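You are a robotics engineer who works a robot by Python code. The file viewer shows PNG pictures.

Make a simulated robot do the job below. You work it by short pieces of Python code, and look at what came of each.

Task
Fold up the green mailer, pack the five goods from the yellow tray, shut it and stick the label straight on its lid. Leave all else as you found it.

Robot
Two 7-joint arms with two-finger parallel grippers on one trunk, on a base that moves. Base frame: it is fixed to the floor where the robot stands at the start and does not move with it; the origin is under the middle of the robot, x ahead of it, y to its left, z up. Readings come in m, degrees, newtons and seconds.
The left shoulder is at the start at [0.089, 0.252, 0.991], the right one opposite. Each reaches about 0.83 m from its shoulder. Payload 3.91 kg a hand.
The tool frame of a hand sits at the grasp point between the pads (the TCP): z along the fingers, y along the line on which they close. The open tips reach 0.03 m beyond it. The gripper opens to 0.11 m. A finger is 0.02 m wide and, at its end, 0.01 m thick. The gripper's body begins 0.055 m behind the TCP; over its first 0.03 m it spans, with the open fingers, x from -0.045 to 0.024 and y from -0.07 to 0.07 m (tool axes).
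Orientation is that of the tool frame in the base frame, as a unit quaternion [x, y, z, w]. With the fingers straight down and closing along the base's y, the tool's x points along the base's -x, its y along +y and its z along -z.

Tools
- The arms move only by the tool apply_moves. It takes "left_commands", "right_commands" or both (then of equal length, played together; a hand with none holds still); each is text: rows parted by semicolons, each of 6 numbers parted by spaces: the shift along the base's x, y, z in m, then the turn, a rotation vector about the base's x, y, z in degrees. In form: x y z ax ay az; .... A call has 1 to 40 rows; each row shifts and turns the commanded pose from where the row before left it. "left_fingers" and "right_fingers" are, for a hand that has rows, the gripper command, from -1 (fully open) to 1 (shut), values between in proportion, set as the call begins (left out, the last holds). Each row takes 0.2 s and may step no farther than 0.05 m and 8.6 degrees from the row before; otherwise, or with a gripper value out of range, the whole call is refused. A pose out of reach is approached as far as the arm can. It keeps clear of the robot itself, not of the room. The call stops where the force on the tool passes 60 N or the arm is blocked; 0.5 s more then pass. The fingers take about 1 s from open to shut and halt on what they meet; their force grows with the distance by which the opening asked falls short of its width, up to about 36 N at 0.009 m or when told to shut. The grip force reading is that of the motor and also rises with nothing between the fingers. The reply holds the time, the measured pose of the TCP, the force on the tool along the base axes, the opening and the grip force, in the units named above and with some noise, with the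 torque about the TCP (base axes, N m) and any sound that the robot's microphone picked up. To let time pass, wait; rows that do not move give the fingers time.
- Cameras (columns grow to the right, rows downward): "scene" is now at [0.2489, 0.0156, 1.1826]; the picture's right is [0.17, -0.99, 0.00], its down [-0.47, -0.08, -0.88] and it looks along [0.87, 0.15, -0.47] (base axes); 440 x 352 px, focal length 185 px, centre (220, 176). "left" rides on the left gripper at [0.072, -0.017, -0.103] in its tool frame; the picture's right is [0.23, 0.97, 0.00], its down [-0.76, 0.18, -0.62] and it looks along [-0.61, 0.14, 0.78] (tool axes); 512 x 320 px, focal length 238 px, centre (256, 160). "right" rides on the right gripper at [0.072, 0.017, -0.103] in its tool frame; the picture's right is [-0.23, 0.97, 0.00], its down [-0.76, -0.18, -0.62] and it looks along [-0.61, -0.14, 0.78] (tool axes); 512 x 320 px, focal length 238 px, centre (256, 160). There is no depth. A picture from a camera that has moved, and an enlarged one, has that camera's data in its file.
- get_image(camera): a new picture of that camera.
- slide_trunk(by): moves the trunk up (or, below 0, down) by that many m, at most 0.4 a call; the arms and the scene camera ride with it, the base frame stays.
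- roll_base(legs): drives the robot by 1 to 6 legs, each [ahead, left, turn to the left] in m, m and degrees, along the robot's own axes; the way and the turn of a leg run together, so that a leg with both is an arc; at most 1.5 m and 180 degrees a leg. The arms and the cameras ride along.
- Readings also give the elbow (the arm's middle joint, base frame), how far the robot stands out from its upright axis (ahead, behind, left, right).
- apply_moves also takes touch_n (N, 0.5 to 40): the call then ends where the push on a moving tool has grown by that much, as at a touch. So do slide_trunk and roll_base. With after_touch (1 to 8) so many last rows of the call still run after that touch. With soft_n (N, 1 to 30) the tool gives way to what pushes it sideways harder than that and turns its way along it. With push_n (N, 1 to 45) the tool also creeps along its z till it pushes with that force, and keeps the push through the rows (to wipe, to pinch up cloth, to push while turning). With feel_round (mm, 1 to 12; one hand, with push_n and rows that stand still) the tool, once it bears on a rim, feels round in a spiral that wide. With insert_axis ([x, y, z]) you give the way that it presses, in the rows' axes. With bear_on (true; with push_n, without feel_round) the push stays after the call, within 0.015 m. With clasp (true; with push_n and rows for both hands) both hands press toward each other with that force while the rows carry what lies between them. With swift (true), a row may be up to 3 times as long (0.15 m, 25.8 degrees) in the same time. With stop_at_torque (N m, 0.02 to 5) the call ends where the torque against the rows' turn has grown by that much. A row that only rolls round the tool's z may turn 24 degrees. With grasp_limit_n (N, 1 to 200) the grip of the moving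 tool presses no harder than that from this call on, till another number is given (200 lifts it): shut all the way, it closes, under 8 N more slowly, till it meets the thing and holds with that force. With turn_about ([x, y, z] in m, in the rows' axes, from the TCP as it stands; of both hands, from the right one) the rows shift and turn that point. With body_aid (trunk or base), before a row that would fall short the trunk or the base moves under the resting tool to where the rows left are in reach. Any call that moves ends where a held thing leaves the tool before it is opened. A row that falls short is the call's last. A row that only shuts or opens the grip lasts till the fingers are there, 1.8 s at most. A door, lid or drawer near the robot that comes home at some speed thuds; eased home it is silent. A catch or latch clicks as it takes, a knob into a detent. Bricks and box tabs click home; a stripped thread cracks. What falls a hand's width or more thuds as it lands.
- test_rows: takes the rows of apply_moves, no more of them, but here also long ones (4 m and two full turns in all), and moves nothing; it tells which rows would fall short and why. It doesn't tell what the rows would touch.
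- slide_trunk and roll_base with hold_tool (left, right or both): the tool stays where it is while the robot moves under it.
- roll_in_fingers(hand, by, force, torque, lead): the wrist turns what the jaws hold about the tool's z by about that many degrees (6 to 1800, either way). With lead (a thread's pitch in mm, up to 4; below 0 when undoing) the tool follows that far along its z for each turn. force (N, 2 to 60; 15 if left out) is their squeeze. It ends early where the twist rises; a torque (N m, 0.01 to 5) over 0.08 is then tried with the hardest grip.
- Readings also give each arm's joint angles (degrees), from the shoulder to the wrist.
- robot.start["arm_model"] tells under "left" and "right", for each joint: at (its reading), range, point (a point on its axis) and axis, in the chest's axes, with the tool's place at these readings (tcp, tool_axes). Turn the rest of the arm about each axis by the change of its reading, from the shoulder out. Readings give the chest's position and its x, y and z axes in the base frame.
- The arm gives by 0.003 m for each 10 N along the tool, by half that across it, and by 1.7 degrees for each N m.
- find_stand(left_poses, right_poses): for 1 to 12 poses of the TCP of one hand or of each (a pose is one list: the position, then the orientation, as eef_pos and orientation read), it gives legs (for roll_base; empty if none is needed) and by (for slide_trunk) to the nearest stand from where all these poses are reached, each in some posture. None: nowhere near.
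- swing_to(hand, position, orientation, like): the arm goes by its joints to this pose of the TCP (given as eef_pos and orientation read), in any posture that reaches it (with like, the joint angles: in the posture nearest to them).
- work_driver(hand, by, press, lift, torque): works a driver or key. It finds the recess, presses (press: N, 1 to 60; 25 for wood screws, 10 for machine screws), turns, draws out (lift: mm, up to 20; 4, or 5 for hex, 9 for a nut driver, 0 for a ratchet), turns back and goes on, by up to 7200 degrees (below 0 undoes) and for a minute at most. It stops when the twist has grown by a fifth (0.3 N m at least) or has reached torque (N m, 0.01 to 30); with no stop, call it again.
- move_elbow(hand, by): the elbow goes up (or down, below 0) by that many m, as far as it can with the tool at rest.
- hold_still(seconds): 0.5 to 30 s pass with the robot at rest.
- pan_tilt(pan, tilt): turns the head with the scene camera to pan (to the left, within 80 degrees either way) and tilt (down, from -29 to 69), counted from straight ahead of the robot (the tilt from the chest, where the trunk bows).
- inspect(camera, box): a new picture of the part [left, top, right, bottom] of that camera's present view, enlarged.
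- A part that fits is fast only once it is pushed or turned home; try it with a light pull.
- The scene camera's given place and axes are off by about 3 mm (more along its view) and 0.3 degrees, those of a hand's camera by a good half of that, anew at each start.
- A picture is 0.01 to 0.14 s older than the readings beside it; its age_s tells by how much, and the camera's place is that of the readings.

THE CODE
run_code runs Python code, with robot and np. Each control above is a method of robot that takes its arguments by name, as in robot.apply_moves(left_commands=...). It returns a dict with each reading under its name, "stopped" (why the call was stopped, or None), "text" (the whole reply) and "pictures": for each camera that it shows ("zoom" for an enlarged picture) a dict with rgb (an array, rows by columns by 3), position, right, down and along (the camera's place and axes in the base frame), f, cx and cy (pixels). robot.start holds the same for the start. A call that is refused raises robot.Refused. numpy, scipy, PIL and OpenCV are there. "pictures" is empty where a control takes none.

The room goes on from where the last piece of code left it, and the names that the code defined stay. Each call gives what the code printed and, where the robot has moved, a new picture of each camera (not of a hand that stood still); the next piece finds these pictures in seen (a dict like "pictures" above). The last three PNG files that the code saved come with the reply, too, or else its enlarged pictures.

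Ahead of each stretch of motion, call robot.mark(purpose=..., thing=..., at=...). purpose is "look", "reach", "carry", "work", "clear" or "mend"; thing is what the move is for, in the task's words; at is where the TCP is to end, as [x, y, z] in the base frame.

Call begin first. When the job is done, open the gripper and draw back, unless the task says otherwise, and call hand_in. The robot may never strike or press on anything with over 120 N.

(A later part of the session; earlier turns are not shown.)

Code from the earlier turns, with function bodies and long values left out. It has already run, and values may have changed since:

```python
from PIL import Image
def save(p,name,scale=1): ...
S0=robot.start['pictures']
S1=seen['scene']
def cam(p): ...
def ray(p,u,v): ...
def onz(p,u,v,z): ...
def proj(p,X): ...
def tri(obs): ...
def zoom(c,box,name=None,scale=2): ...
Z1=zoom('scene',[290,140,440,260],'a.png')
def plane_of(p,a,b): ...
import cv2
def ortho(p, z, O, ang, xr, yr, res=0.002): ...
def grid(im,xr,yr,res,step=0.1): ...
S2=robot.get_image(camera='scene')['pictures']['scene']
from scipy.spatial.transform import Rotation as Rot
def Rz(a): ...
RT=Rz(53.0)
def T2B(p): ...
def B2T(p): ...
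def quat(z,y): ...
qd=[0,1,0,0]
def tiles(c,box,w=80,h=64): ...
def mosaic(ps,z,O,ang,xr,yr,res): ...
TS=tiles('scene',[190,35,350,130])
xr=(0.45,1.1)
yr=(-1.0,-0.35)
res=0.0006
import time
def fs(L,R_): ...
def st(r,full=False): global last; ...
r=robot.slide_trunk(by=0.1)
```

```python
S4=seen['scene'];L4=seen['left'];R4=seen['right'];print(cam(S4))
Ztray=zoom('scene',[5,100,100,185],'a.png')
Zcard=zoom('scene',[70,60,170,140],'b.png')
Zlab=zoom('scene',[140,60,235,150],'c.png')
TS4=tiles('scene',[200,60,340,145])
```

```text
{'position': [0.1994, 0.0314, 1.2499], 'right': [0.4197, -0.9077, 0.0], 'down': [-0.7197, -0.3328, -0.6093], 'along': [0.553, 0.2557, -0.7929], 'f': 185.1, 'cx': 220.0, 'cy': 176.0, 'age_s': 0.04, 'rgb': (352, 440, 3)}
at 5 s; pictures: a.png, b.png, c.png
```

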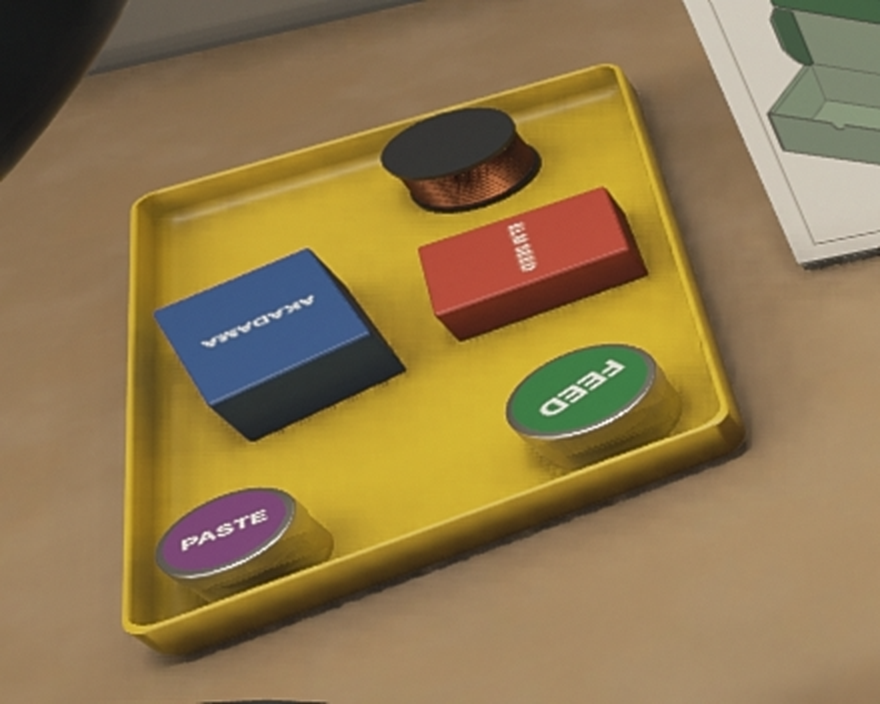

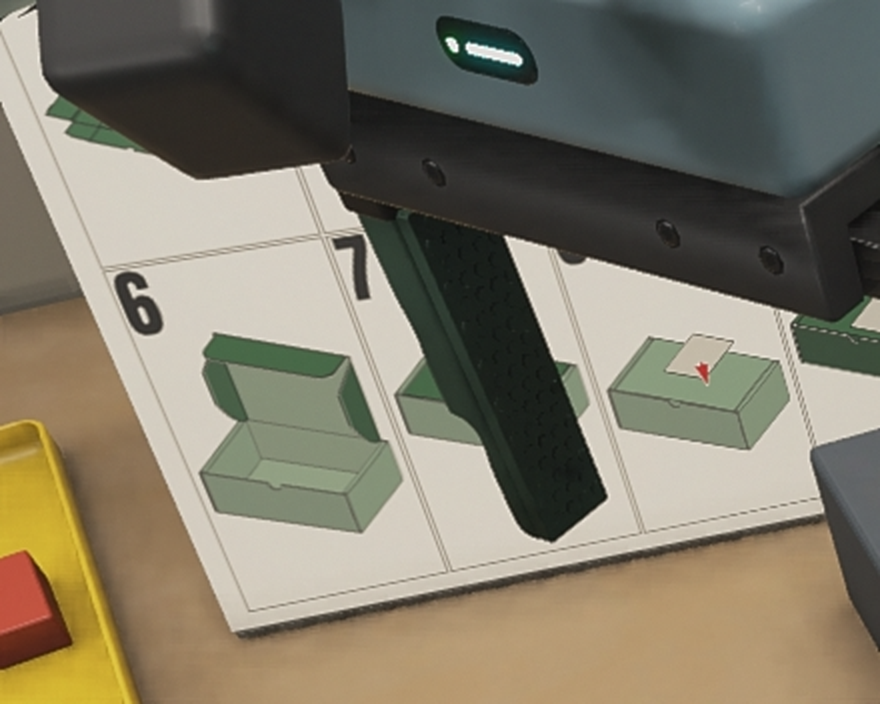

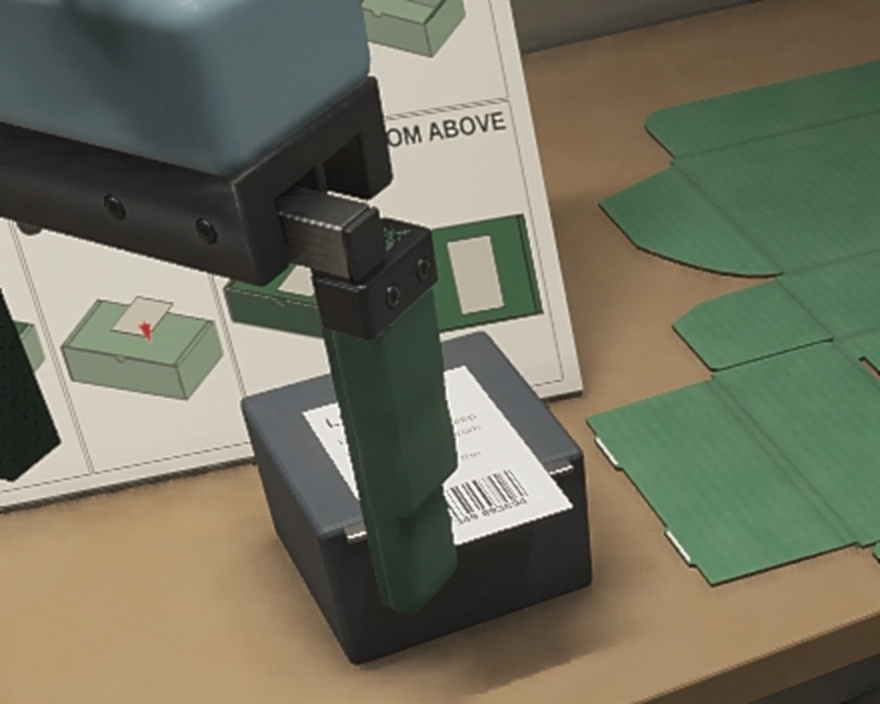

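```python
AM=robot.start['arm_model']
def rotv(a,t):
    K=np.array([[0,-a[2],a[1]],[a[2],0,-a[0]],[-a[1],a[0],0]]);return np.eye(3)+np.sin(t)*K+(1-np.cos(t))*K@K
ARM={h:dict(at=np.array(AM[h]['at']),pt=np.array(AM[h]['point']),ax=np.array(AM[h]['axis'])/np.linalg.norm(AM[h]['axis'],axis=1)[:,None],rng=np.array(AM[h]['range']),tcp=np.array(AM[h]['tcp']),R=np.array(AM[h]['tool_axes']).T) for h in AM}
def fkc(h,q):
    A=ARM[h];R=np.eye(3);t=np.zeros(3);pts=[];axs=[]
    for i in range(7):
        pts.append(R@A['pt'][i]+t);axs.append(R@A['ax'][i])
        Ri=rotv(A['ax'][i],np.radians(q[i]-A['at'][i]));ti=A['pt'][i]-Ri@A['pt'][i]
        t=R@ti+t;R=R@Ri
    return R@A['tcp']+t,R@A['R'],np.array(pts),np.array(axs)
def chest(r): return np.array(r['chest position']),np.array(r['chest axes']).T
def fk(h,q,ch):
    p,R,pts,ax=fkc(h,q);c,C=ch
    return C@p+c,C@R,pts@C.T+c,ax@C.T
for h in('left','right'):
    p,R,pts,ax=fk(h,r[h+'_joint angles'],chest(r));print(p,r[h+'_eef_pos'],np.round(R,3),np.round(pts,3),r[h+'_elbow'])
# precise table height: blank corners from several views
def T_(o): return np.round(B2T(o),4)
print('inner wall near corner',[ (T_(X),e) for X,e in [tri([(Zlab,712/2,584/2),(Z1,170/2,496/2),(R4,441,125.5)])]])
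print('card BR',T_(onz(Zlab,582/2,397/2,0.80)),'card BL',T_(onz(Zcard,240/2,637/2,0.80)))
X,e=tri([(S4,187.5,19.5),(S0['scene'],322/2.5,277/2.5),(S1,619/2,224/2)]);print('card top right',T_(X),e)
print('block near-left foot',T_(onz(Zlab,357/2,664/2,0.80)),'near right',T_(onz(Zlab,590/2,585/2,0.80)))
for z in (0.86,0.87,0.88):print(z,[T_(onz(Zlab,u/2,v/2,z)) for u,v in [(243,400),(484,333),(585,455),(325,535),(573,507),(465,366),(302,412)]])
```

```text
[0.42182328 0.26707267 1.0473621 ] [0.4212, 0.2669, 1.0474] [[-1.     0.001 -0.004]
 [ 0.001  1.    -0.002]
 [ 0.004 -0.002 -1.   ]] [[0.073 0.183 1.087]
 [0.073 0.253 1.087]
 [0.131 0.334 1.087]
 [0.287 0.509 1.1  ]
 [0.348 0.441 1.149]
 [0.422 0.268 1.237]
 [0.422 0.267 1.182]] [0.2863, 0.5091, 1.1033]
[ 0.42226234 -0.09191083  1.13888191] [0.423, -0.0924, 1.1385] [[-1.    -0.001 -0.003]
 [-0.001  1.    -0.001]
 [ 0.003 -0.001 -1.   ]] [[ 0.073 -0.181  1.087]
 [ 0.073 -0.251  1.087]
 [ 0.16  -0.292  1.113]
 [ 0.372 -0.362  1.188]
 [ 0.407 -0.28   1.24 ]
 [ 0.423 -0.092  1.329]
 [ 0.423 -0.092  1.274]] [0.3716, -0.3603, 1.1872]
inner wall near corner [(array([ 0.612 , -0.401 ,  0.8023]), [[0.9, 0.9], [-0.7, -1.1], [-0.0, -0.0]])]
card BR [ 0.7832 -0.4139  0.8   ] card BL [0.8482 0.004  0.8   ]
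card top right [ 0.9327 -0.4369  1.0686] [[1.1, 0.1], [-0.5, -0.1], [-0.6, 0.0]]
block near-left foot [ 0.6432 -0.2351  0.8   ] near right [ 0.6425 -0.351   0.8   ]
0.86 [array([ 0.7703, -0.2375,  0.86  ]), array([ 0.7696, -0.3585,  0.86  ]), array([ 0.6569, -0.3593,  0.86  ]), array([ 0.6582, -0.238 ,  0.86  ]), array([ 0.6258, -0.3386,  0.86  ]), array([ 0.7475, -0.3392,  0.86  ]), array([ 0.7482, -0.2585,  0.86  ])]
0.87 [array([ 0.7543, -0.235 ,  0.87  ]), array([ 0.7535, -0.3529,  0.87  ]), array([ 0.6438, -0.3536,  0.87  ]), array([ 0.645 , -0.2355,  0.87  ]), array([ 0.6134, -0.3335,  0.87  ]), array([ 0.7321, -0.3341,  0.87  ]), array([ 0.7327, -0.2555,  0.87  ])]
0.88 [array([ 0.7382, -0.2325,  0.88  ]), array([ 0.7375, -0.3473,  0.88  ]), array([ 0.6307, -0.348 ,  0.88  ]), array([ 0.6318, -0.233 ,  0.88  ]), array([ 0.6011, -0.3285,  0.88  ]), array([ 0.7166, -0.329 ,  0.88  ]), array([ 0.7173, -0.2525,  0.88  ])]
at 5 s; pictures: none, as the robot has not moved
```

```python
def ik(h,p,R,ch,q0,iters=60,wnull=0.0):
    q=np.array(q0,float);A=ARM[h];lo=A['rng'][:,0]+1;hi=A['rng'][:,1]-1
    for it in range(iters):
        pp,RR,pts,ax=fk(h,q,ch)
        e=np.r_[p-pp,0.25*Rot.from_matrix(R@RR.T).as_rotvec()]
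        if np.linalg.norm(e)<2e-4: break
        J=np.r_[np.cross(ax,pp-pts).T,0.25*ax.T]
        free=np.ones(7,bool)
        for k in range(3):
            Jf=J*free
            dq=np.degrees(Jf.T@np.linalg.solve(Jf@Jf.T+1e-4*np.eye(6),e))
            bad=((q<=lo)&(dq<0))|((q>=hi)&(dq>0))
            if not bad.any():break
            free&=~bad
        m=np.abs(dq).max()
        if m>15:dq*=15/m
        q=np.clip(q+dq,lo,hi)
    return q,np.linalg.norm(e),pts
def Rtool(z,y):
    z=np.array(z,float);z/=np.linalg.norm(z);y=np.array(y,float);y=y-z*(y@z);y/=np.linalg.norm(y);return np.c_[np.cross(y,z),y,z]
def chest_at(x,y,hd,r0):
    c=np.array([0.0556,0,1.0976]);C=np.array([[0.8604,0,-0.5096],[0,1,0],[0.5096,0,0.8604]]).T
    return Rz(hd)@c+[x,y,0],Rz(hd)@C
rng=np.random.default_rng(0)
def ikall(h,pT,RTl,ch,n=25):
    out=[]
    for i in range(n):
        q0=np.array(last[h+'_joint angles'])+(rng.normal(size=7)*35 if i else 0)
        q0=np.clip(q0,ARM[h]['rng'][:,0]+2,ARM[h]['rng'][:,1]-2)
        q,e,pts=ik(h,T2B(pT),RT@RTl,ch,q0)
        if e<1e-3: out.append((np.round(B2T(pts[3]),2).tolist(),np.round(q).astype(int).tolist(),i))
    return out
def show(h,pT,RTl,ch):
    o=ikall(h,pT,RTl,ch)
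    if not o: print(h,pT,'none');return
    first=[x for x in o if x[2]==0]
    o.sort(key=lambda x:x[0][2]);print(h,pT,len(o),'near',first[:1],'low',o[0][:2],'high',o[-1][:2])
for hd in (30,40):
    ch=chest_at(0.44,0.07,hd,None);print('heading',hd)
    show('left',(0.68,-0.42,0.83),Rtool((0,0,-1),(0,1,0)),ch)
    show('left',(0.68,-0.55,0.98),Rtool((0,-0.3,-1),(0,1,0)),ch)
    show('left',(0.68,-0.55,0.85),Rtool((0,0,-1),(0,1,0)),ch)
    show('left',(0.70,-0.66,0.83),Rtool((0.2,-0.5,-1),(1,0.5,0)),ch)
    show('left',(0.94,0.1,0.84),Rtool((0,0,-1),(0,1,0)),ch)
    show('right',(0.55,-0.72,0.83),Rtool((0,0,-1),(1,0,0)),ch)
    show('right',(0.55,-0.72,0.83),Rtool((0,0,-1),(-1,0,0)),ch)
    show('right',(0.67,-0.92,0.83),Rtool((0,0,-1),(0,1,0)),ch)
    show('right',(0.79,-0.85,0.83),Rtool((0,0,-1),(0,1,0)),ch)
```

```text
heading 30
left (0.68, -0.42, 0.83) 25 near [([0.81, -0.14, 0.99], [103, 21, -85, 119, 75, -97, 119], 0)] low ([0.77, -0.14, 0.91], [86, 18, -68, 119, 64, -113, 113]) high ([0.8, -0.19, 1.19], [141, 12, -122, 119, 95, -57, 123])
left (0.68, -0.55, 0.98) 24 near [([0.8, -0.22, 1.08], [119, 8, -75, 104, 84, -90, 118], 0)] low ([0.76, -0.26, 0.98], [99, -2, -55, 104, 66, -112, 112]) high ([0.72, -0.22, 1.3], [162, 2, -119, 104, 125, -44, 106])
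left (0.68, -0.55, 0.85) 24 near [([0.78, -0.26, 1.02], [108, 1, -85, 92, 78, -95, 114], 0)] low ([0.74, -0.26, 0.94], [93, -3, -69, 92, 61, -111, 108]) high ([0.73, -0.3, 1.22], [147, -11, -126, 92, 122, -52, 106])
left (0.7, -0.66, 0.83) 24 near [([0.76, -0.28, 0.99], [104, -4, -88, 85, 53, -72, 51], 0)] low ([0.73, -0.28, 0.94], [93, -6, -76, 85, 43, -81, 43]) high ([0.76, -0.3, 1.09], [122, -7, -108, 85, 69, -55, 62])
left (0.94, 0.1, 0.84) 25 near [([0.65, 0.19, 1.08], [94, 89, -73, 88, 90, -81, 22], 0)] low ([0.64, 0.18, 1.01], [33, 76, 4, 88, 75, -96, 20]) high ([0.65, 0.19, 1.09], [165, 88, -146, 88, 92, -79, 22])
right (0.55, -0.72, 0.83) 24 near [([0.3, -0.9, 1.05], [105, 69, -87, 134, -102, 86, -48], 0)] low ([0.29, -0.85, 0.91], [57, 54, -29, 134, -113, 113, -57]) high ([0.34, -0.89, 1.18], [155, 57, -146, 134, -94, 59, -45])
right (0.55, -0.72, 0.83) 2 near [] low ([0.32, -0.9, 1.1], [131, 67, -116, 134, -99, 75, 134]) high ([0.34, -0.89, 1.16], [152, 59, -142, 134, -95, 62, 135])
right (0.67, -0.92, 0.83) 1 near [] low ([0.38, -0.85, 0.93], [75, 43, -25, 82, -127, 111, 170]) high ([0.38, -0.85, 0.93], [75, 43, -25, 82, -127, 111, 170])
right (0.79, -0.85, 0.83) none
heading 40
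left (0.68, -0.42, 0.83) 24 near [([0.77, -0.12, 1.0], [105, 10, -87, 110, 75, -96, 112], 0)] low ([0.73, -0.14, 0.91], [87, 6, -70, 110, 61, -114, 104]) high ([0.7, -0.22, 1.26], [156, -11, -135, 110, 122, -36, 102])
left (0.68, -0.55, 0.98) 25 near [([0.76, -0.21, 1.09], [120, -4, -76, 94, 84, -88, 110], 0)] low ([0.71, -0.25, 0.97], [96, -15, -54, 94, 58, -114, 101]) high ([0.71, -0.2, 1.26], [154, -6, -109, 94, 120, -52, 102])
left (0.68, -0.55, 0.85) 25 near [([0.73, -0.25, 1.03], [109, -12, -87, 81, 78, -94, 105], 0)] low ([0.7, -0.26, 0.95], [93, -15, -70, 81, 57, -110, 98]) high ([0.71, -0.27, 1.17], [139, -18, -117, 81, 115, -63, 102])
left (0.7, -0.66, 0.83) 25 near [([0.71, -0.27, 1.0], [105, -17, -90, 73, 57, -68, 43], 0)] low ([0.66, -0.28, 0.92], [85, -21, -68, 73, 34, -82, 28]) high ([0.7, -0.29, 1.11], [128, -22, -115, 73, 83, -45, 53])
left (0.94, 0.1, 0.84) 25 near [([0.64, 0.19, 1.04], [98, 71, -69, 81, 83, -88, 22], 0)] low ([0.64, 0.16, 0.96], [70, 59, -23, 81, 62, -105, 17]) high ([0.66, 0.17, 1.15], [150, 64, -145, 81, 108, -66, 20])
right (0.55, -0.72, 0.83) 23 near [([0.31, -0.9, 1.07], [103, 86, -88, 141, -103, 81, -47], 0)] low ([0.31, -0.9, 1.06], [79, 86, -64, 141, -103, 83, -48]) high ([0.32, -0.9, 1.1], [159, 84, -146, 141, -102, 76, -46])
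right (0.55, -0.72, 0.83) 4 near [] low ([0.29, -0.85, 0.92], [28, 59, 0, 141, -112, 112, 123]) high ([0.46, -0.79, 1.3], [-1, 146, -10, 141, 87, -22, -37])
right (0.67, -0.92, 0.83) none
right (0.79, -0.85, 0.83) 25 near [([0.48, -0.87, 1.05], [109, 55, -83, 77, -96, 86, -171], 0)] low ([0.65, -0.57, 0.99], [102, -17, 72, 77, 110, 97, 111]) high ([0.49, -0.87, 1.09], [125, 54, -109, 77, -84, 76, -171])
at 5 s; pictures: none, as the robot has not moved
```

```python
robot.mark(purpose='reach',thing='green mailer',at=[0.85,0.2,1.138])
r=robot.roll_base(legs=[[0.26,0.0,30.0]]); st(r,True)
```

```text
t: 6.9
left_eef_pos: [0.4745, 0.5078, 1.0481]
left_orientation: [-0.259, 0.966, -0.001, -0.001]
left_contact_force: [-1.3, 0.6, 0.6]
left_ft_torque: [0.03, 0.01, 0.03]
left_gripper_width: 0.1099
left_finger_force: 0.0
left_joint angles: [120.3, 54.6, -60.9, 118.2, 104.6, -115.2, 66.9]
left_elbow: [0.2398, 0.6497, 1.1011]
right_eef_pos: [0.6557, 0.1972, 1.141]
right_orientation: [-0.259, 0.966, -0.001, 0.0]
right_contact_force: [0.1, 0.0, -0.6]
right_ft_torque: [0.0, 0.04, 0.0]
right_gripper_width: 0.11
right_finger_force: 0.0
right_joint angles: [137.2, 24.0, -66.9, 100.9, -67.4, 115.2, -94.9]
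right_elbow: [0.7467, -0.0631, 1.1883]
trunk travel left (down, up): [-0.352, 0.163]
robot x, y, heading: [0.2453, 0.0648, 29.7]
stands out: [0.473, 0.305, 0.584, 0.433]
chest position: [0.2923, 0.0942, 1.0973]
chest axes: [[0.7451, 0.43, -0.5098], [-0.4999, 0.8661, -0.0001], [0.4415, 0.2549, 0.8603]]
head pan, tilt: [24.8, 52.4]
at 7 s; pictures: scene, right, left
```

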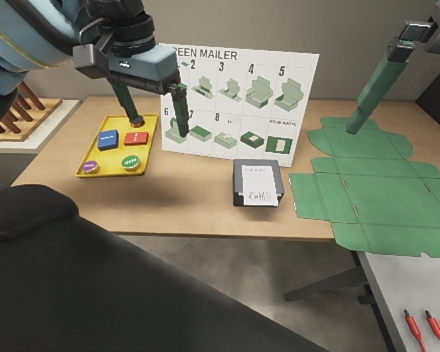

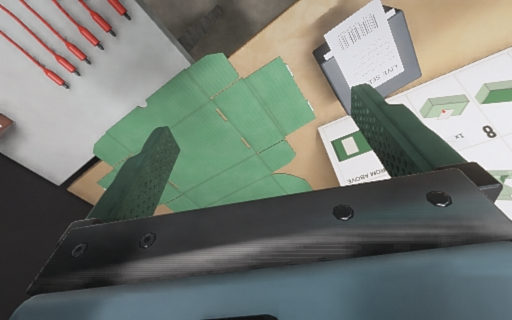

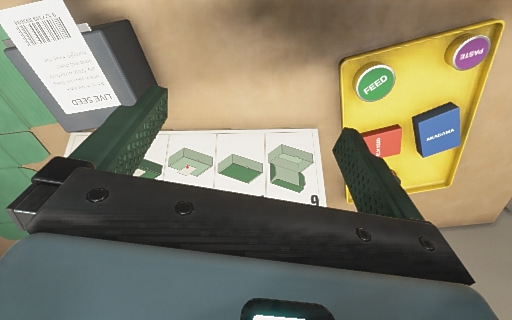

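```python
S5=seen['scene'];L5=seen['left'];R5=seen['right']
zoom('scene',[165,38,250,108],'a.png',2.2)
zoom('scene',[235,45,325,165],'b.png',2.2)
Zlab5=zoom('scene',[215,145,300,215],'c.png')
Ztray5=zoom('scene',[70,108,165,184]); ZtrayL5=zoom('left',[320,10,512,210]); ZlabL5=zoom('left',[0,0,170,140]); ZlabR5=zoom('right',[290,0,440,120])
TS5=tiles('scene',[285,110,440,260]); TR5=tiles('right',[80,40,330,220],w=128,h=80)
```

```text
at 7 s; pictures: a.png, b.png, c.png
```

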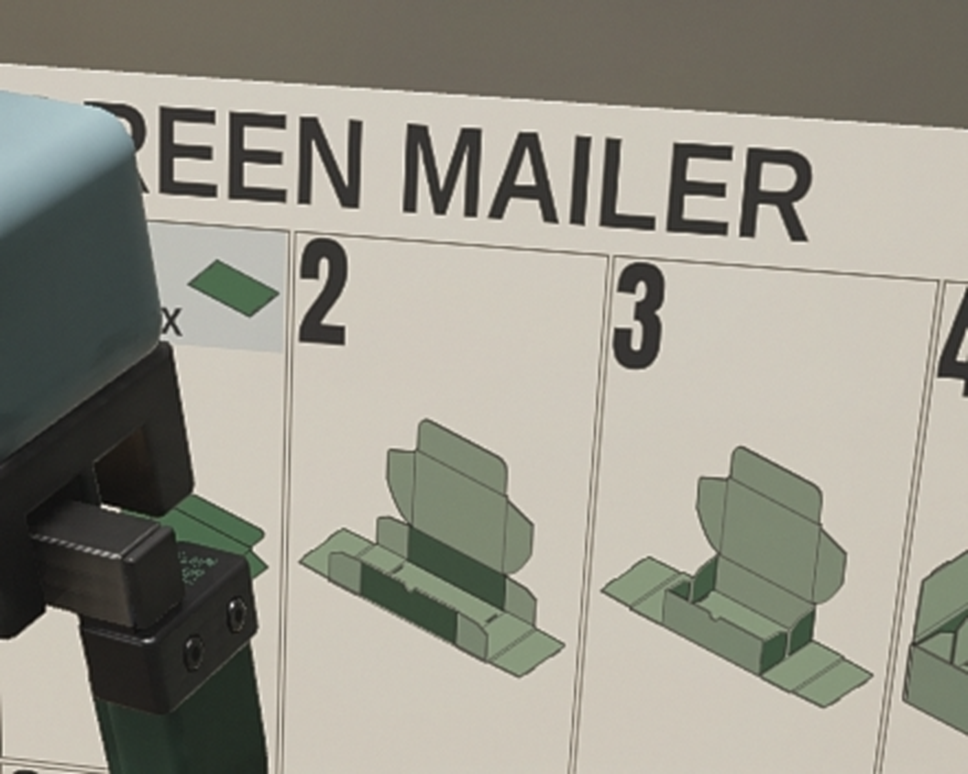

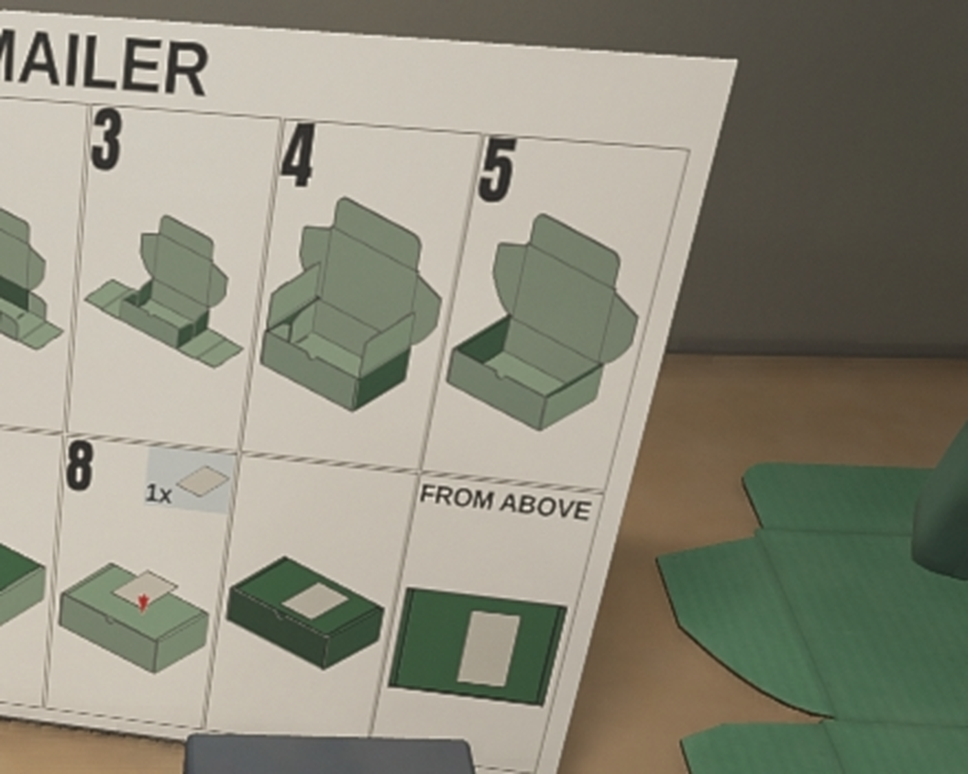

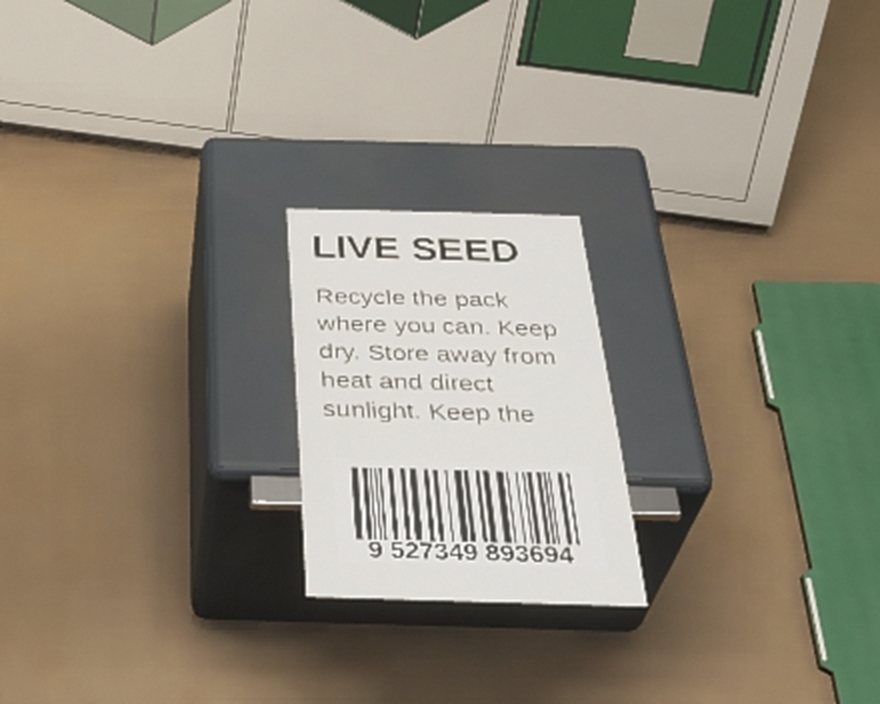

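```python
robot.mark(purpose='reach',thing='green mailer',at=[0.85,0.2,1.138])
r=robot.roll_base(legs=[[0.172,-0.092,0.0]]); st(r,True)
robot.mark(purpose='look',thing='green mailer',at=r['right_eef_pos'])
r=robot.pan_tilt(pan=-22,tilt=50); print(r['head pan, tilt'],r['stopped'],r['text'][-60:])
```

```text
t: 8.8
left_eef_pos: [0.6697, 0.5138, 1.0479]
left_orientation: [-0.26, 0.966, -0.001, -0.001]
left_contact_force: [0.6, 0.7, 0.1]
left_ft_torque: [0.03, 0.0, 0.01]
left_gripper_width: 0.1099
left_finger_force: 0.0
left_joint angles: [120.3, 54.6, -60.9, 118.2, 104.6, -115.2, 66.9]
left_elbow: [0.4316, 0.6556, 1.1029]
right_eef_pos: [0.8496, 0.2026, 1.1388]
right_orientation: [-0.26, 0.966, -0.001, 0.0]
right_contact_force: [-0.7, -0.5, 0.3]
right_ft_torque: [-0.03, 0.02, 0.02]
right_gripper_width: 0.11
right_finger_force: 0.0
right_joint angles: [137.2, 24.0, -66.9, 100.9, -67.4, 115.2, -94.9]
right_elbow: [0.9408, -0.0522, 1.1873]
trunk travel left (down, up): [-0.352, 0.163]
robot x, y, heading: [0.439, 0.0699, 29.9]
stands out: [0.473, 0.305, 0.583, 0.434]
chest position: [0.486, 0.1005, 1.0977]
chest axes: [[0.7444, 0.4312, -0.5099], [-0.5011, 0.8654, 0.0003], [0.4414, 0.2553, 0.8602]]
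head pan, tilt: [24.8, 52.4]
[-22.0, 49.9] None .0], [0.4408, 0.2553, 0.8606]]
head pan, tilt: [-22.0, 49.9]
at 10 s; pictures: scene, right, left
```

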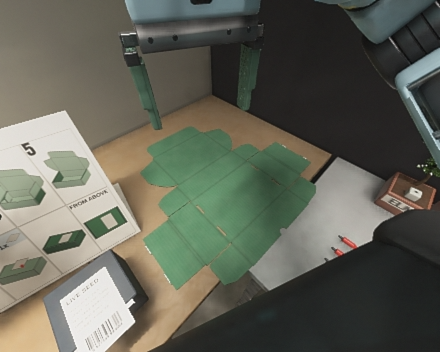

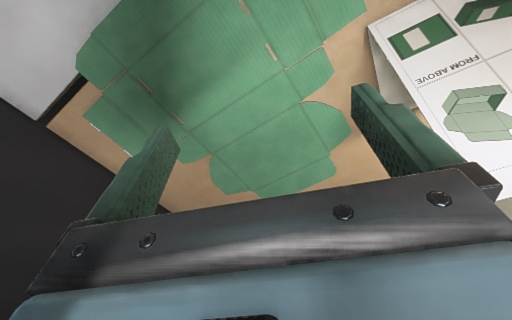

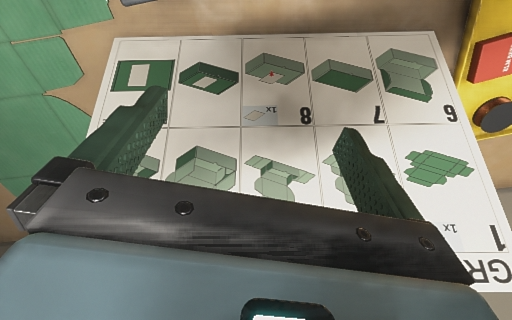

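```python
last=r
S6=seen['scene'];L6=seen['left'];R6=seen['right']
TS6=tiles('scene',[130,115,330,295]); TR6=tiles('right',[60,0,380,205],w=128,h=80)
xr=(0.48,1.08);yr=(-1.0,-0.36);res=0.0006
A=mosaic(TS6,0.803,(0,0),53,xr,yr,res);B=mosaic(TR6,0.803,(0,0),53,xr,yr,res)
Image.fromarray(grid(A,xr,yr,res,0.05)).save('a.png');Image.fromarray(grid(B,xr,yr,res,0.05)).save('b.png')
```

```text
at 10 s; pictures: a.png, b.png
```

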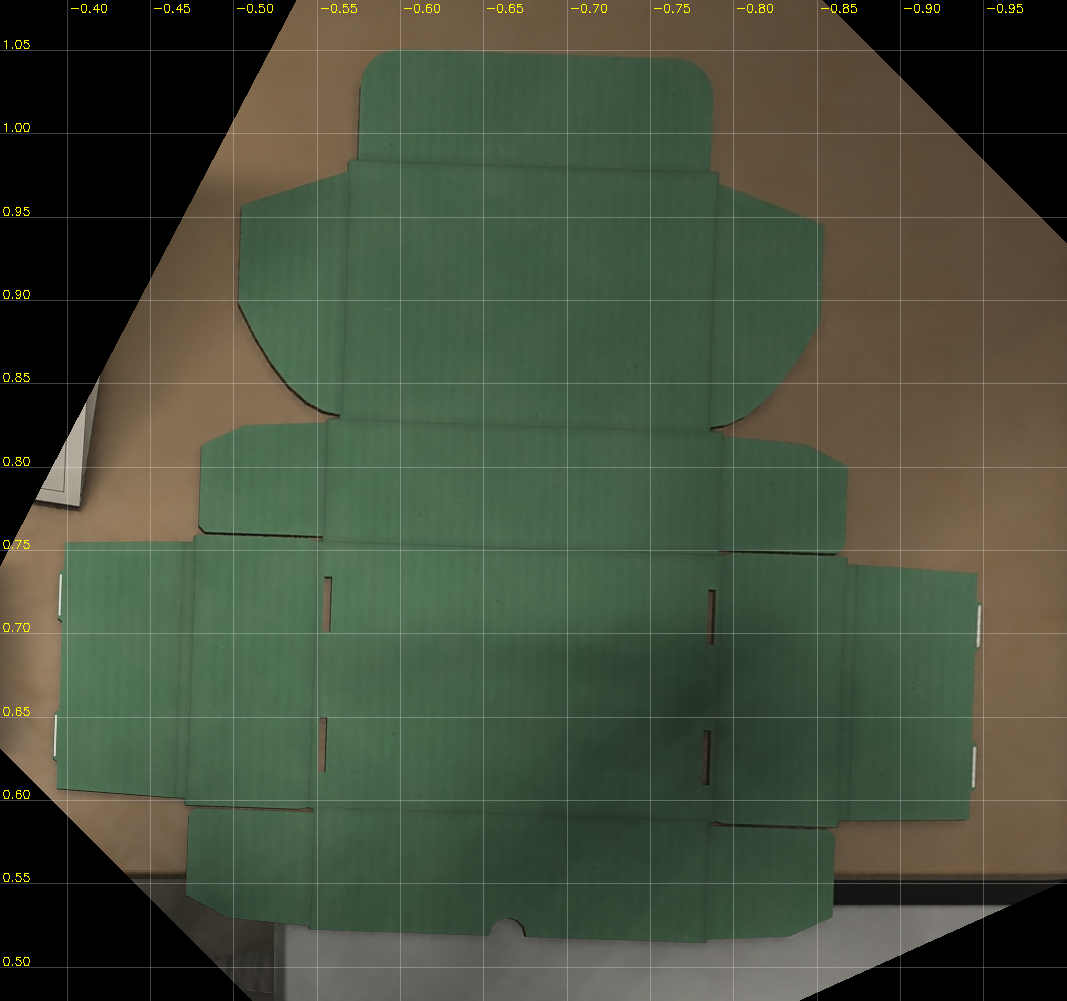

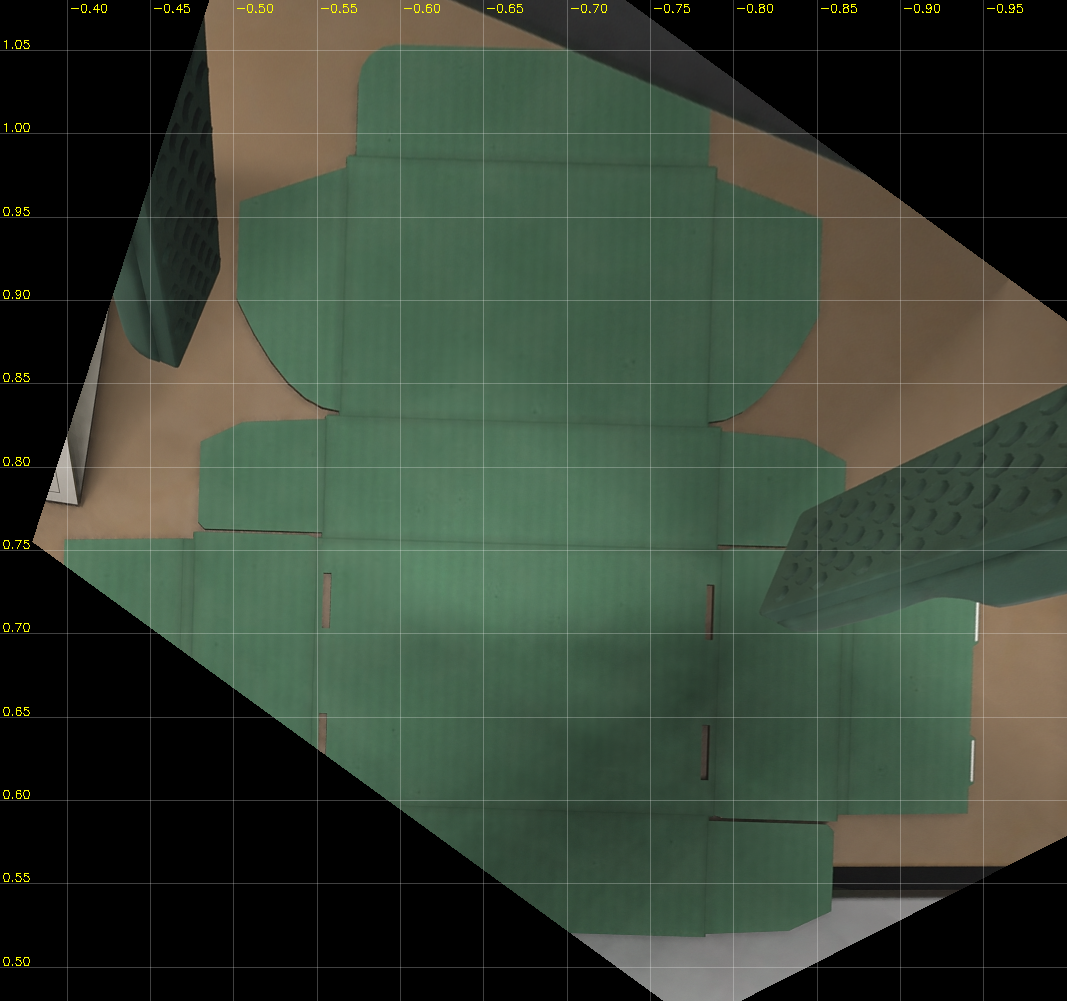

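```python
from scipy.spatial.transform import Slerp
from scipy.interpolate import PchipInterpolator
from scipy.spatial import cKDTree
ZT=0.800
BX=dict(O=np.array([0.673,-0.669,ZT+0.0015]),yaw=-1.75)
def Bp(u,v,z=0.0): return np.array([BX['O'][0],BX['O'][1],ZT])+Rz(BX['yaw'])@np.array([u,v,z])   # z above table
def Bd(d): return Rz(BX['yaw'])@np.array(d,float)
def toB(pT): return Rz(BX['yaw']).T@(np.array(pT)-np.array([BX['O'][0],BX['O'][1],ZT]))
def RB(z,y): return Rtool(Bd(z),Bd(y))
ANG=dict(F=0,K=0,L=0,T=0,FL=0,FR=0,KL=0,KR=0,DL=0,DR=0,SL=0,SR=0,IL=0,IR=0)
HU,HV=0.080,0.1205
def panels(A=None):
    a=dict(ANG);a.update(A or {});P={}
    Rb=Rz(BX['yaw']);O=BX['O']
    def child(o,e,n,h,ang):  # o hinge pt, e outward dir, n normal(up/inside), h along hinge
        t=np.radians(ang);return o,e*np.cos(t)+n*np.sin(t),n*np.cos(t)-e*np.sin(t),h
    def poly(f,pts): return np.array([f[0]+f[1]*s+f[3]*t for s,t in pts])
    U,V,Z=Rb[:,0],Rb[:,1],Rb[:,2]
    P['base']=np.array([O+U*x+V*y for x,y in[(-HU,-HV),(HU,-HV),(HU,HV),(-HU,HV)]])
    ear=[(0,0.002),(0.075,0.002),(0.076,0.053),(0.052,0.066),(0,0.071)]
    for nm,sg,H in(('F',-1,0.0728),('K',1,0.0735)):
        f=child(O+U*sg*HU,U*sg,Z,V,a[nm]);P[nm]=poly(f,[(0,-.119),(H,-.119),(H,.119),(0,.119)])
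        for sd,s2 in(('L',1),('R',-1)):
            g=child(f[0]+V*s2*.119,V*s2,f[2],f[1],a[nm+sd]);P[nm+sd]=poly(g,ear)
        if nm=='K':
            l=child(f[0]+f[1]*H,f[1],f[2],V,a['L']);P['L']=poly(l,[(0,-.111),(.155,-.111),(.155,.111),(0,.111)])
            t=child(l[0]+l[1]*.155,l[1],l[2],V,a['T']);P['T']=poly(t,[(0,-.106),(.047,-.106),(.061,-.1),(.067,-.086),(.067,.086),(.061,.1),(.047,.106),(0,.106)])
            for sd,s2 in(('L',1),('R',-1)):
                g=child(l[0]+V*s2*.111,V*s2,l[2],l[1],a['D'+sd]);P['D'+sd]=poly(g,[(0,.002),(.02,.009),(.042,.031),(.063,.069),(.063,.127),(0,.148)])
    for sd,s2 in(('L',1),('R',-1)):
        f=child(O+V*s2*HV,V*s2,Z,U,a['S'+sd]);P['S'+sd]=poly(f,[(0,-.0805),(.077,-.0805),(.077,.0805),(0,.0805)])
        s=child(f[0]+f[1]*.077,f[1],f[2],U,a['I'+sd]/2)
        g=child(s[0]+s[1]*.0056,s[1],s[2],U,a['I'+sd]/2);P['I'+sd]=poly(g,[(0,-.077),(.070,-.074),(.070,.074),(0,.077)])
    return P
def overlay(p,A=None,name='a.png',scale=2,extra=None,only=None):
    im=np.array(Image.fromarray(p['rgb']).resize((int(p['rgb'].shape[1]*scale),int(p['rgb'].shape[0]*scale)),Image.LANCZOS))
    for k,poly in panels(A).items():
        if only and k not in only: continue
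        for i in range(len(poly)):
            seg=np.linspace(poly[i],poly[(i+1)%len(poly)],12)@RT.T
            ok=(seg-p['position'])@p['along']>0.02
            if ok.sum()>1: cv2.polylines(im,[np.round(proj(p,seg[ok])*scale*16-8).astype(np.int32)],False,(255,60,255),1,cv2.LINE_AA,4)
    for X in (extra or []):
        cv2.circle(im,tuple(np.round(proj(p,T2B(X))*scale).astype(int)),3,(255,255,0),-1)
    Image.fromarray(im).save(name)
# ---- hand model
def handboxes(h,w):
    s=-1 if h=='left' else 1
    b={'f+':[(-.01,.01),(w/2,w/2+.01),(0.0,.03)],'f-':[(-.01,.01),(-w/2-.01,-w/2),(0.0,.03)],
       'F+':[(-.01,.01),(w/2,w/2+.016),(-.055,0.0)],'F-':[(-.01,.01),(-w/2-.016,-w/2),(-.055,0.0)],
       'rail':[(-.024,.024),(-max(.058,w/2+.018),max(.058,w/2+.018)),(-.075,-.055)],'body':[(-.045,.024),(-.055,.055),(-.108,-.07)],
       'neck':[(-.042,.042),(-.042,.042),(-.15,-.108)],'wrist':[(-.055,.055),(-.055,.055),(-.24,-.15)],
       'cam':[(.03,.103),(s*.017-.025,s*.017+.025),(-.14,-.09)]}
    return {k:np.array(v) for k,v in b.items()}
def boxdist(P,b):
    d=np.maximum(b[:,0]-P,P-b[:,1]);return np.linalg.norm(np.maximum(d,0),axis=-1)+np.minimum(d.max(-1),0)
def boxpts(b,st=0.008):
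    g=np.stack(np.meshgrid(*[np.linspace(l,u,max(2,int((u-l)/st)+1)) for l,u in b],indexing='ij'),-1).reshape(-1,3)
    return g[boxdist(g,b)>-1e-6]
def polypts(poly,st=0.004):
    out=[]
    for i in range(1,len(poly)-1):
        a,b,c=poly[0],poly[i],poly[i+1];n=int(max(np.linalg.norm(b-a),np.linalg.norm(c-a),np.linalg.norm(c-b))/st)+2
        s,t=np.meshgrid(np.linspace(0,1,n),np.linspace(0,1,n));m=s+t<=1+1e-9
        out.append(a+s[m][:,None]*(b-a)+t[m][:,None]*(c-a))
    return np.vstack(out)
ENV={'card':polypts(np.array([(0.778,-0.409,.8),(0.843,0.008,.8),(0.993,-0.015,1.07),(0.928,-0.432,1.07)]),0.01),
     'disp':boxpts(np.array([(0.632,0.752),(-0.352,-0.231),(0.8,0.872)])),'label':polypts(np.array([(0.609,-0.33,.871),(0.609,-0.25,.871),(0.73,-0.25,.871),(0.73,-0.33,.871)]),0.008),
     'wall':polypts(np.array([(0.3,-1.008,.8),(1.15,-1.008,.8),(1.15,-1.008,1.3),(0.3,-1.008,1.3)]),0.012)}
def clear(h,p,R,w,A=None,other=None,thr=0.02,skip=()):
    obs={k:polypts(v) for k,v in panels(A).items() if k not in skip};obs.update(ENV)
    if other is not None:
        oh='left' if h=='right' else 'right'
        obs['hand']=np.vstack([boxpts(b) for b in handboxes(oh,other[2]).values()])@other[1].T+other[0]
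    out=[]
    for k,P in obs.items():
        Q=(P-p)@R
        if np.linalg.norm(Q,axis=1).min()>0.3: continue
        ds=[(boxdist(Q,b).min(),n) for n,b in handboxes(h,w).items()];d,n=min(ds)
        if d<(thr if k!='hand' else 0.05): out.append('%s/%s %.0f'%(k,n,d*1000))
    zs=[((boxpts(b,1)@R.T+p)[:,2].min()-ZT,n) for n,b in handboxes(h,w).items()];d,n=min(zs)
    if d<thr: out.append('table/%s %.1f'%(n,d*1000))
    return ', '.join(out)
# ---- motion
def meas(h,r=None):
    r=r or last;return B2T(r[h+'_eef_pos']),RT.T@Rot.from_quat(r[h+'_orientation']).as_matrix()
CMD={h:meas(h) for h in('left','right')}
def sync(*hs):
    for h in hs: CMD[h]=meas(h)
def gcmd(w): return float(np.clip(1-2*w/0.11,-1,1))
def path(start,wps,v=0.035,wmax=7.0,n=None,ease=True):
    ps=np.array([start[0]]+[w[0] for w in wps]);Rs=Rot.from_matrix(np.array([start[1]]+[w[1] for w in wps]))
    d=[max(np.linalg.norm(ps[i+1]-ps[i])/(wps[i][2] if len(wps[i])>2 else v),np.degrees((Rs[i+1]*Rs[i].inv()).magnitude())/wmax,1e-3) for i in range(len(wps))]
    s=np.r_[0,np.cumsum(d)];N=n or max(1,int(np.ceil(s[-1]*(1.15 if ease else 1))))
    t=np.arange(1,N+1)/N
    if ease and N>3: t=t-0.12*np.sin(2*np.pi*t)/(2*np.pi)*1.0-0.0
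    t=np.clip(t,0,1)*s[-1]
    P=PchipInterpolator(s,ps)(t) if len(ps)>2 else ps[0]+np.outer(t/s[-1],ps[1]-ps[0])
    return list(zip(P,Slerp(s,Rs)(np.clip(t,0,s[-1])).as_matrix()))
def rows(start,poses):
    out=[];p,R=start
    for q,S in poses:
        dp=T2B(q-p);rv=T2B(np.degrees(Rot.from_matrix(S@R.T).as_rotvec()))
        out.append('%.5f %.5f %.5f %.3f %.3f %.3f'%(*dp,*rv));p,R=q,S
    return '; '.join(out)
def mk(L,R_):
    n=max(len(L or []),len(R_ or []));kw={}
    for h,ps in(('left',L),('right',R_)):
        if ps: kw[h+'_commands']=rows(CMD[h],list(ps)+[ps[-1]]*(n-len(ps)))
    return kw
def test(L=None,R=None):
    o=robot.test_rows(**mk(L,R));print('TEST',len(L or []),len(R or []),o['text'])
def go(L=None,R=None,lw=None,rw=None,quiet=False,**kw):
    global last
    k=mk(L,R)
    if lw is not None:k['left_fingers']=gcmd(lw)
    if rw is not None:k['right_fingers']=gcmd(rw)
    r=robot.apply_moves(**k,**kw);last=r
    for h,ps in(('left',L),('right',R)):
        if ps:
            CMD[h]=(np.array(ps[-1][0]),ps[-1][1]);m=meas(h)
            e=m[0]-CMD[h][0];ea=np.degrees(Rot.from_matrix(m[1]@CMD[h][1].T).as_rotvec())
            if not quiet: print(' ',h,'err mm',np.round(e*1000,1),'deg',np.round(ea,1))
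            if r['stopped'] or 'push_n' in kw or 'soft_n' in kw or np.linalg.norm(e)>0.008: CMD[h]=m
    if not quiet: st(r)
    return r
def mark(purpose,thing,pT): robot.mark(purpose=purpose,thing=thing,at=[round(float(x),4) for x in T2B(pT)])
def tcp_from(pt,R,local): return np.array(pt)-R@np.array(local,float)
def still(h,n=1): return [CMD[h]]*n
overlay(R6,name='a.png');overlay(S6,name='b.png',scale=2.5)
# first reach
RLh=RB((0.05,-0.55,-0.83),(1,0,0))
pLh=tcp_from(Bp(0.005,0.05,0.003),RLh,(-0.01,0,0.03))
b5=np.radians(5);RRf=RB((np.sin(b5),0,-np.cos(b5)),(1,0,0));wF=0.06
def padF(u,z,R=RRf,v=-0.035): return tcp_from(Bp(u,v,z),R,(0,-wF/2,0.03))
pRf=padF(-HU-0.0728-0.008,0.02)
print(clear('left',pLh,RLh,0,other=(pRf,RRf,wF)));print(clear('right',padF(-0.048,0.045),RRf,wF,A=dict(F=125),other=(pLh,RLh,0)))
PL=path(CMD['left'],[(np.array([0.74,-0.47,0.98]),Slerp([0,1],Rot.from_matrix([CMD['left'][1],RLh]))(0.6).as_matrix()),(pLh-RLh[:,2]*0.02,RLh)],n=18)
PR=path(CMD['right'],[(np.array([0.60,-0.71,1.0]),Slerp([0,1],Rot.from_matrix([CMD['right'][1],RRf]))(0.6).as_matrix()),(pRf,RRf)],n=18)
test(PL,PR)
for i in range(0,18,2): print(i,clear('left',*PL[i],0.05,other=(*PR[i],0.08),thr=0.04))
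```

```text
base/f+ -5, table/f- -8.5
F/f- -1, hand/cam 42
TEST 18 18 every row is in reach
0 
2 
4 
6 
8 
10 
12 
14 
16 base/f- 27, table/f- 28.3
at 10 s; pictures: scene, a.png, b.png
```

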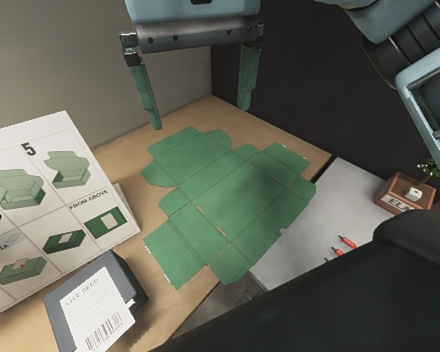

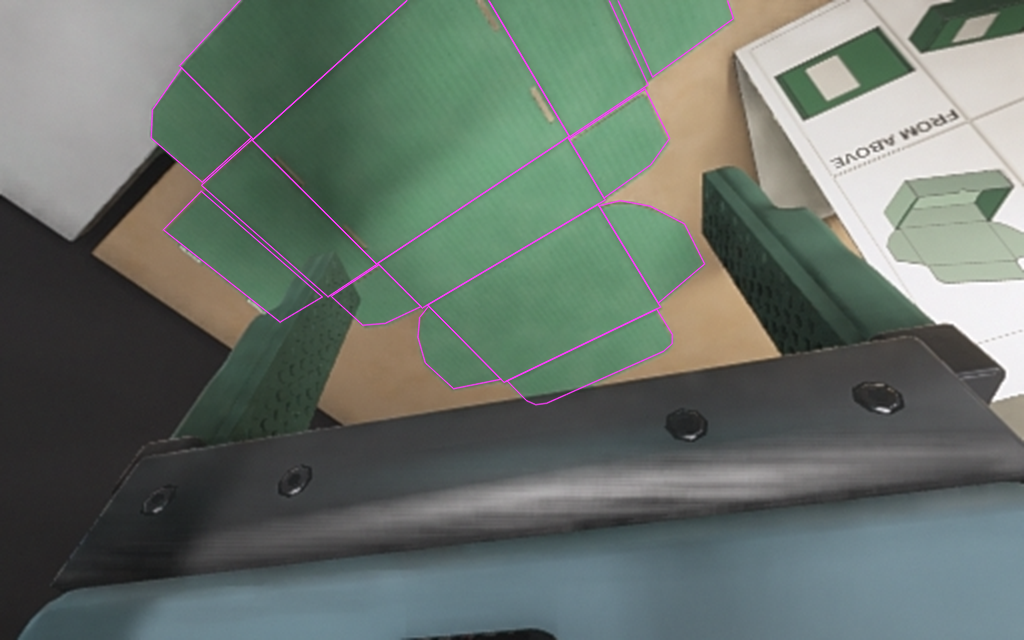

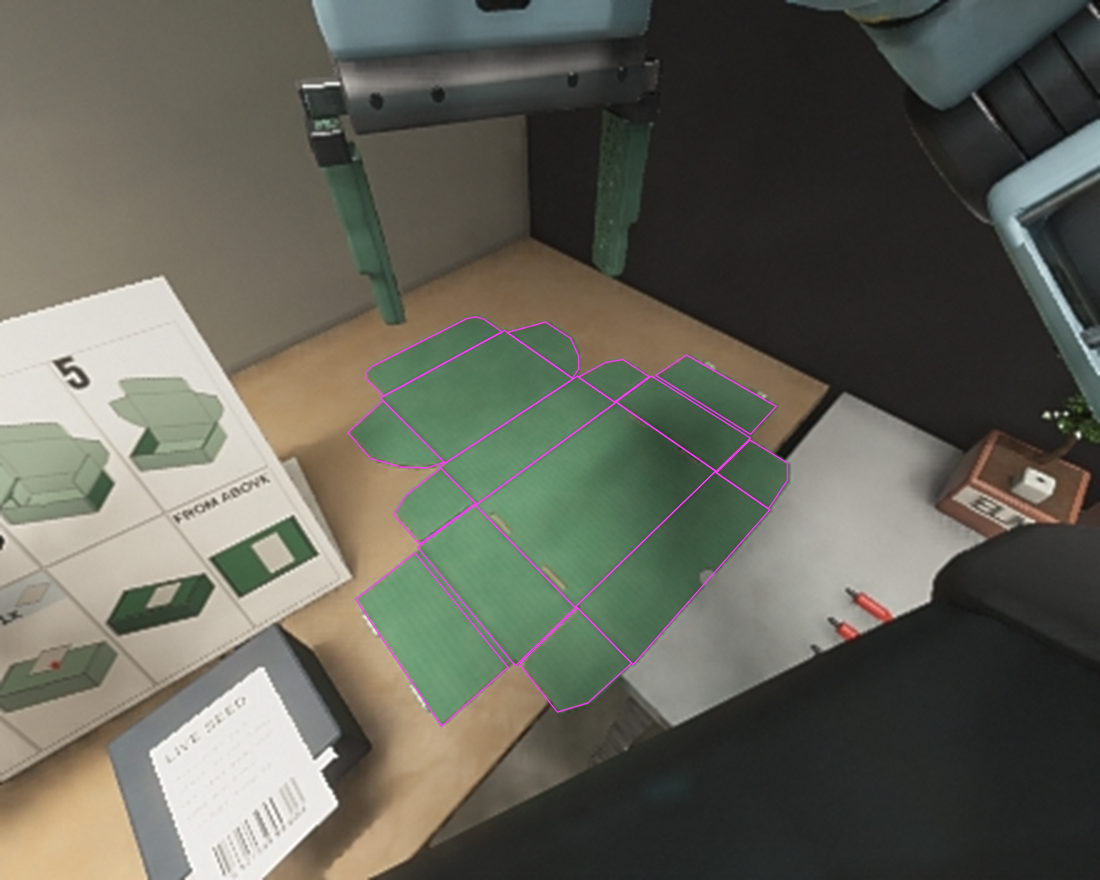

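```python
a20=np.radians(20)
RLh=RB((0.0,-np.sin(a20),-np.cos(a20)),(1,0,0))
pLh=tcp_from(Bp(0.02,0.07,0.003),RLh,(0.01,0,0.03))
def padF(u,z,R=RRf,v=-0.055): return tcp_from(Bp(u,v,z),R,(0,-wF/2,0.03))
pRf=padF(-HU-0.0728-0.006,0.012)
for F in(90,110,125):
    print(F,clear('left',pLh,RLh,0,A=dict(F=F)),'|',clear('right',padF(-HU-0.055*np.cos(np.radians(F)),0.055*np.sin(np.radians(F))),RRf,wF,A=dict(F=F),other=(pLh,RLh,0)))
def mid(R0,R1,t): return Slerp([0,1],Rot.from_matrix([R0,R1]))(t).as_matrix()
PL=path(CMD['left'],[(np.array([0.74,-0.47,0.98]),mid(CMD['left'][1],RLh,0.65)),(pLh-RLh[:,2]*0.012,RLh)],n=17)
PR=path(CMD['right'],[(np.array([0.59,-0.71,1.0]),mid(CMD['right'][1],RRf,0.65)),(pRf,RRf)],n=17)
test(PL,PR)
mark('reach','green mailer: base and front wall',pRf)
r=go(PL,PR,lw=0,rw=wF)
```

```text
90 base/f+ 2, table/f+ 3.0 | F/f- 0, hand/cam 22
110 base/f+ 2, F/rail 19, table/f+ 3.0 | F/f- -0, hand/cam 22
125 base/f+ 2, F/rail 17, FL/rail 20, table/f+ 3.0 | F/f- -0, hand/cam 22
TEST 17 17 every row is in reach
  left err mm [-0.9  2.3 -1.1] deg [ 0.1  0.  -0.2]
  right err mm [ 1.3  0.7 -0.9] deg [ 0.  -0.3 -0.1]
L T[0.6943, -0.5924, 0.8448] F[0.5, 0.9, -0.3] w=0.0002 g=27.8 elbT[0.79, -0.23, 1.03] q[111, 5, -90, 94, 73, -71, 22]
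R T[0.5411, -0.7193, 0.8436] F[-0.9, 0.4, 0.3] w=0.0603 g=0.0 elbT[0.28, -0.9, 1.07] q[113, 74, -95, 138, -104, 80, -46]
  stopped: None | t: 14.2 | left joints allow a turn about the tool's z of: [190.0, -180.0] | right joints allow a turn about the tool's z of: [220.0, -120.0]
at 14 s; pictures: scene, right, left
```

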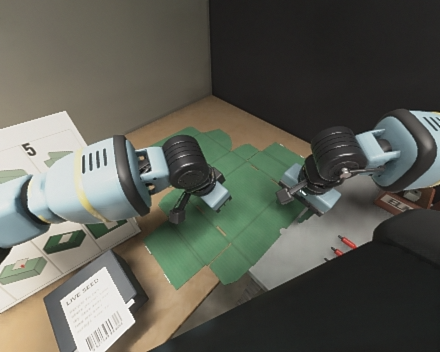

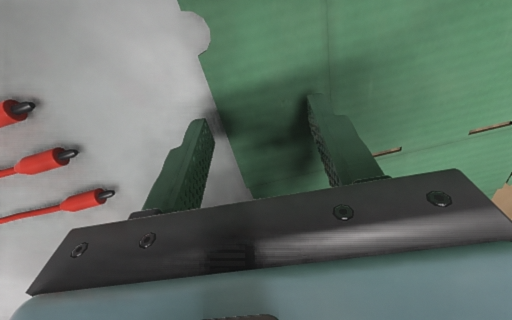

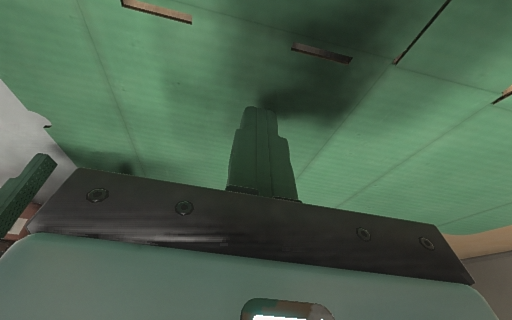

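```python
overlay(seen['right'],name='a.png')
zoom('right',[150,90,270,165],'b.png')
mark('work','green mailer: hold the base down',pLh)
p,R=CMD['left']
tgt=np.array([p[0],p[1],pLh[2]+0.001])
try:
    r=go(L=[(tgt,R)]*5,push_n=18,bear_on=True,insert_axis=[0,0,-1])
except robot.Refused as e: print('refused',e)
print(meas('left')[0]-pLh)
```

```text
left err mm [-2.2  1.4 -1.8] deg [-0.4 -0.1 -0.1]
L T[0.6931, -0.5932, 0.8338] F[0.9, 1.2, 17.2] w=0.0002 g=27.9 elbT[0.79, -0.23, 1.02] q[109, 5, -91, 94, 71, -70, 22]
R T[0.5407, -0.719, 0.8448] F[0.6, -0.8, 0.2] w=0.0603 g=0.1 elbT[0.28, -0.9, 1.07] q[113, 74, -95, 138, -104, 80, -46]
  stopped: None | t: 15.4 | left_mean force: [-1.47, 2.08, 19.27] | left_still pressing with: 18 | right_mean force: [-0.17, -0.26, -0.08] | left joints allow a turn about the tool's z of: [190.0, -180.0]
[-0.00206586  0.00553242 -0.00081098]
at 15 s; pictures: scene, left, a.png, b.png
```

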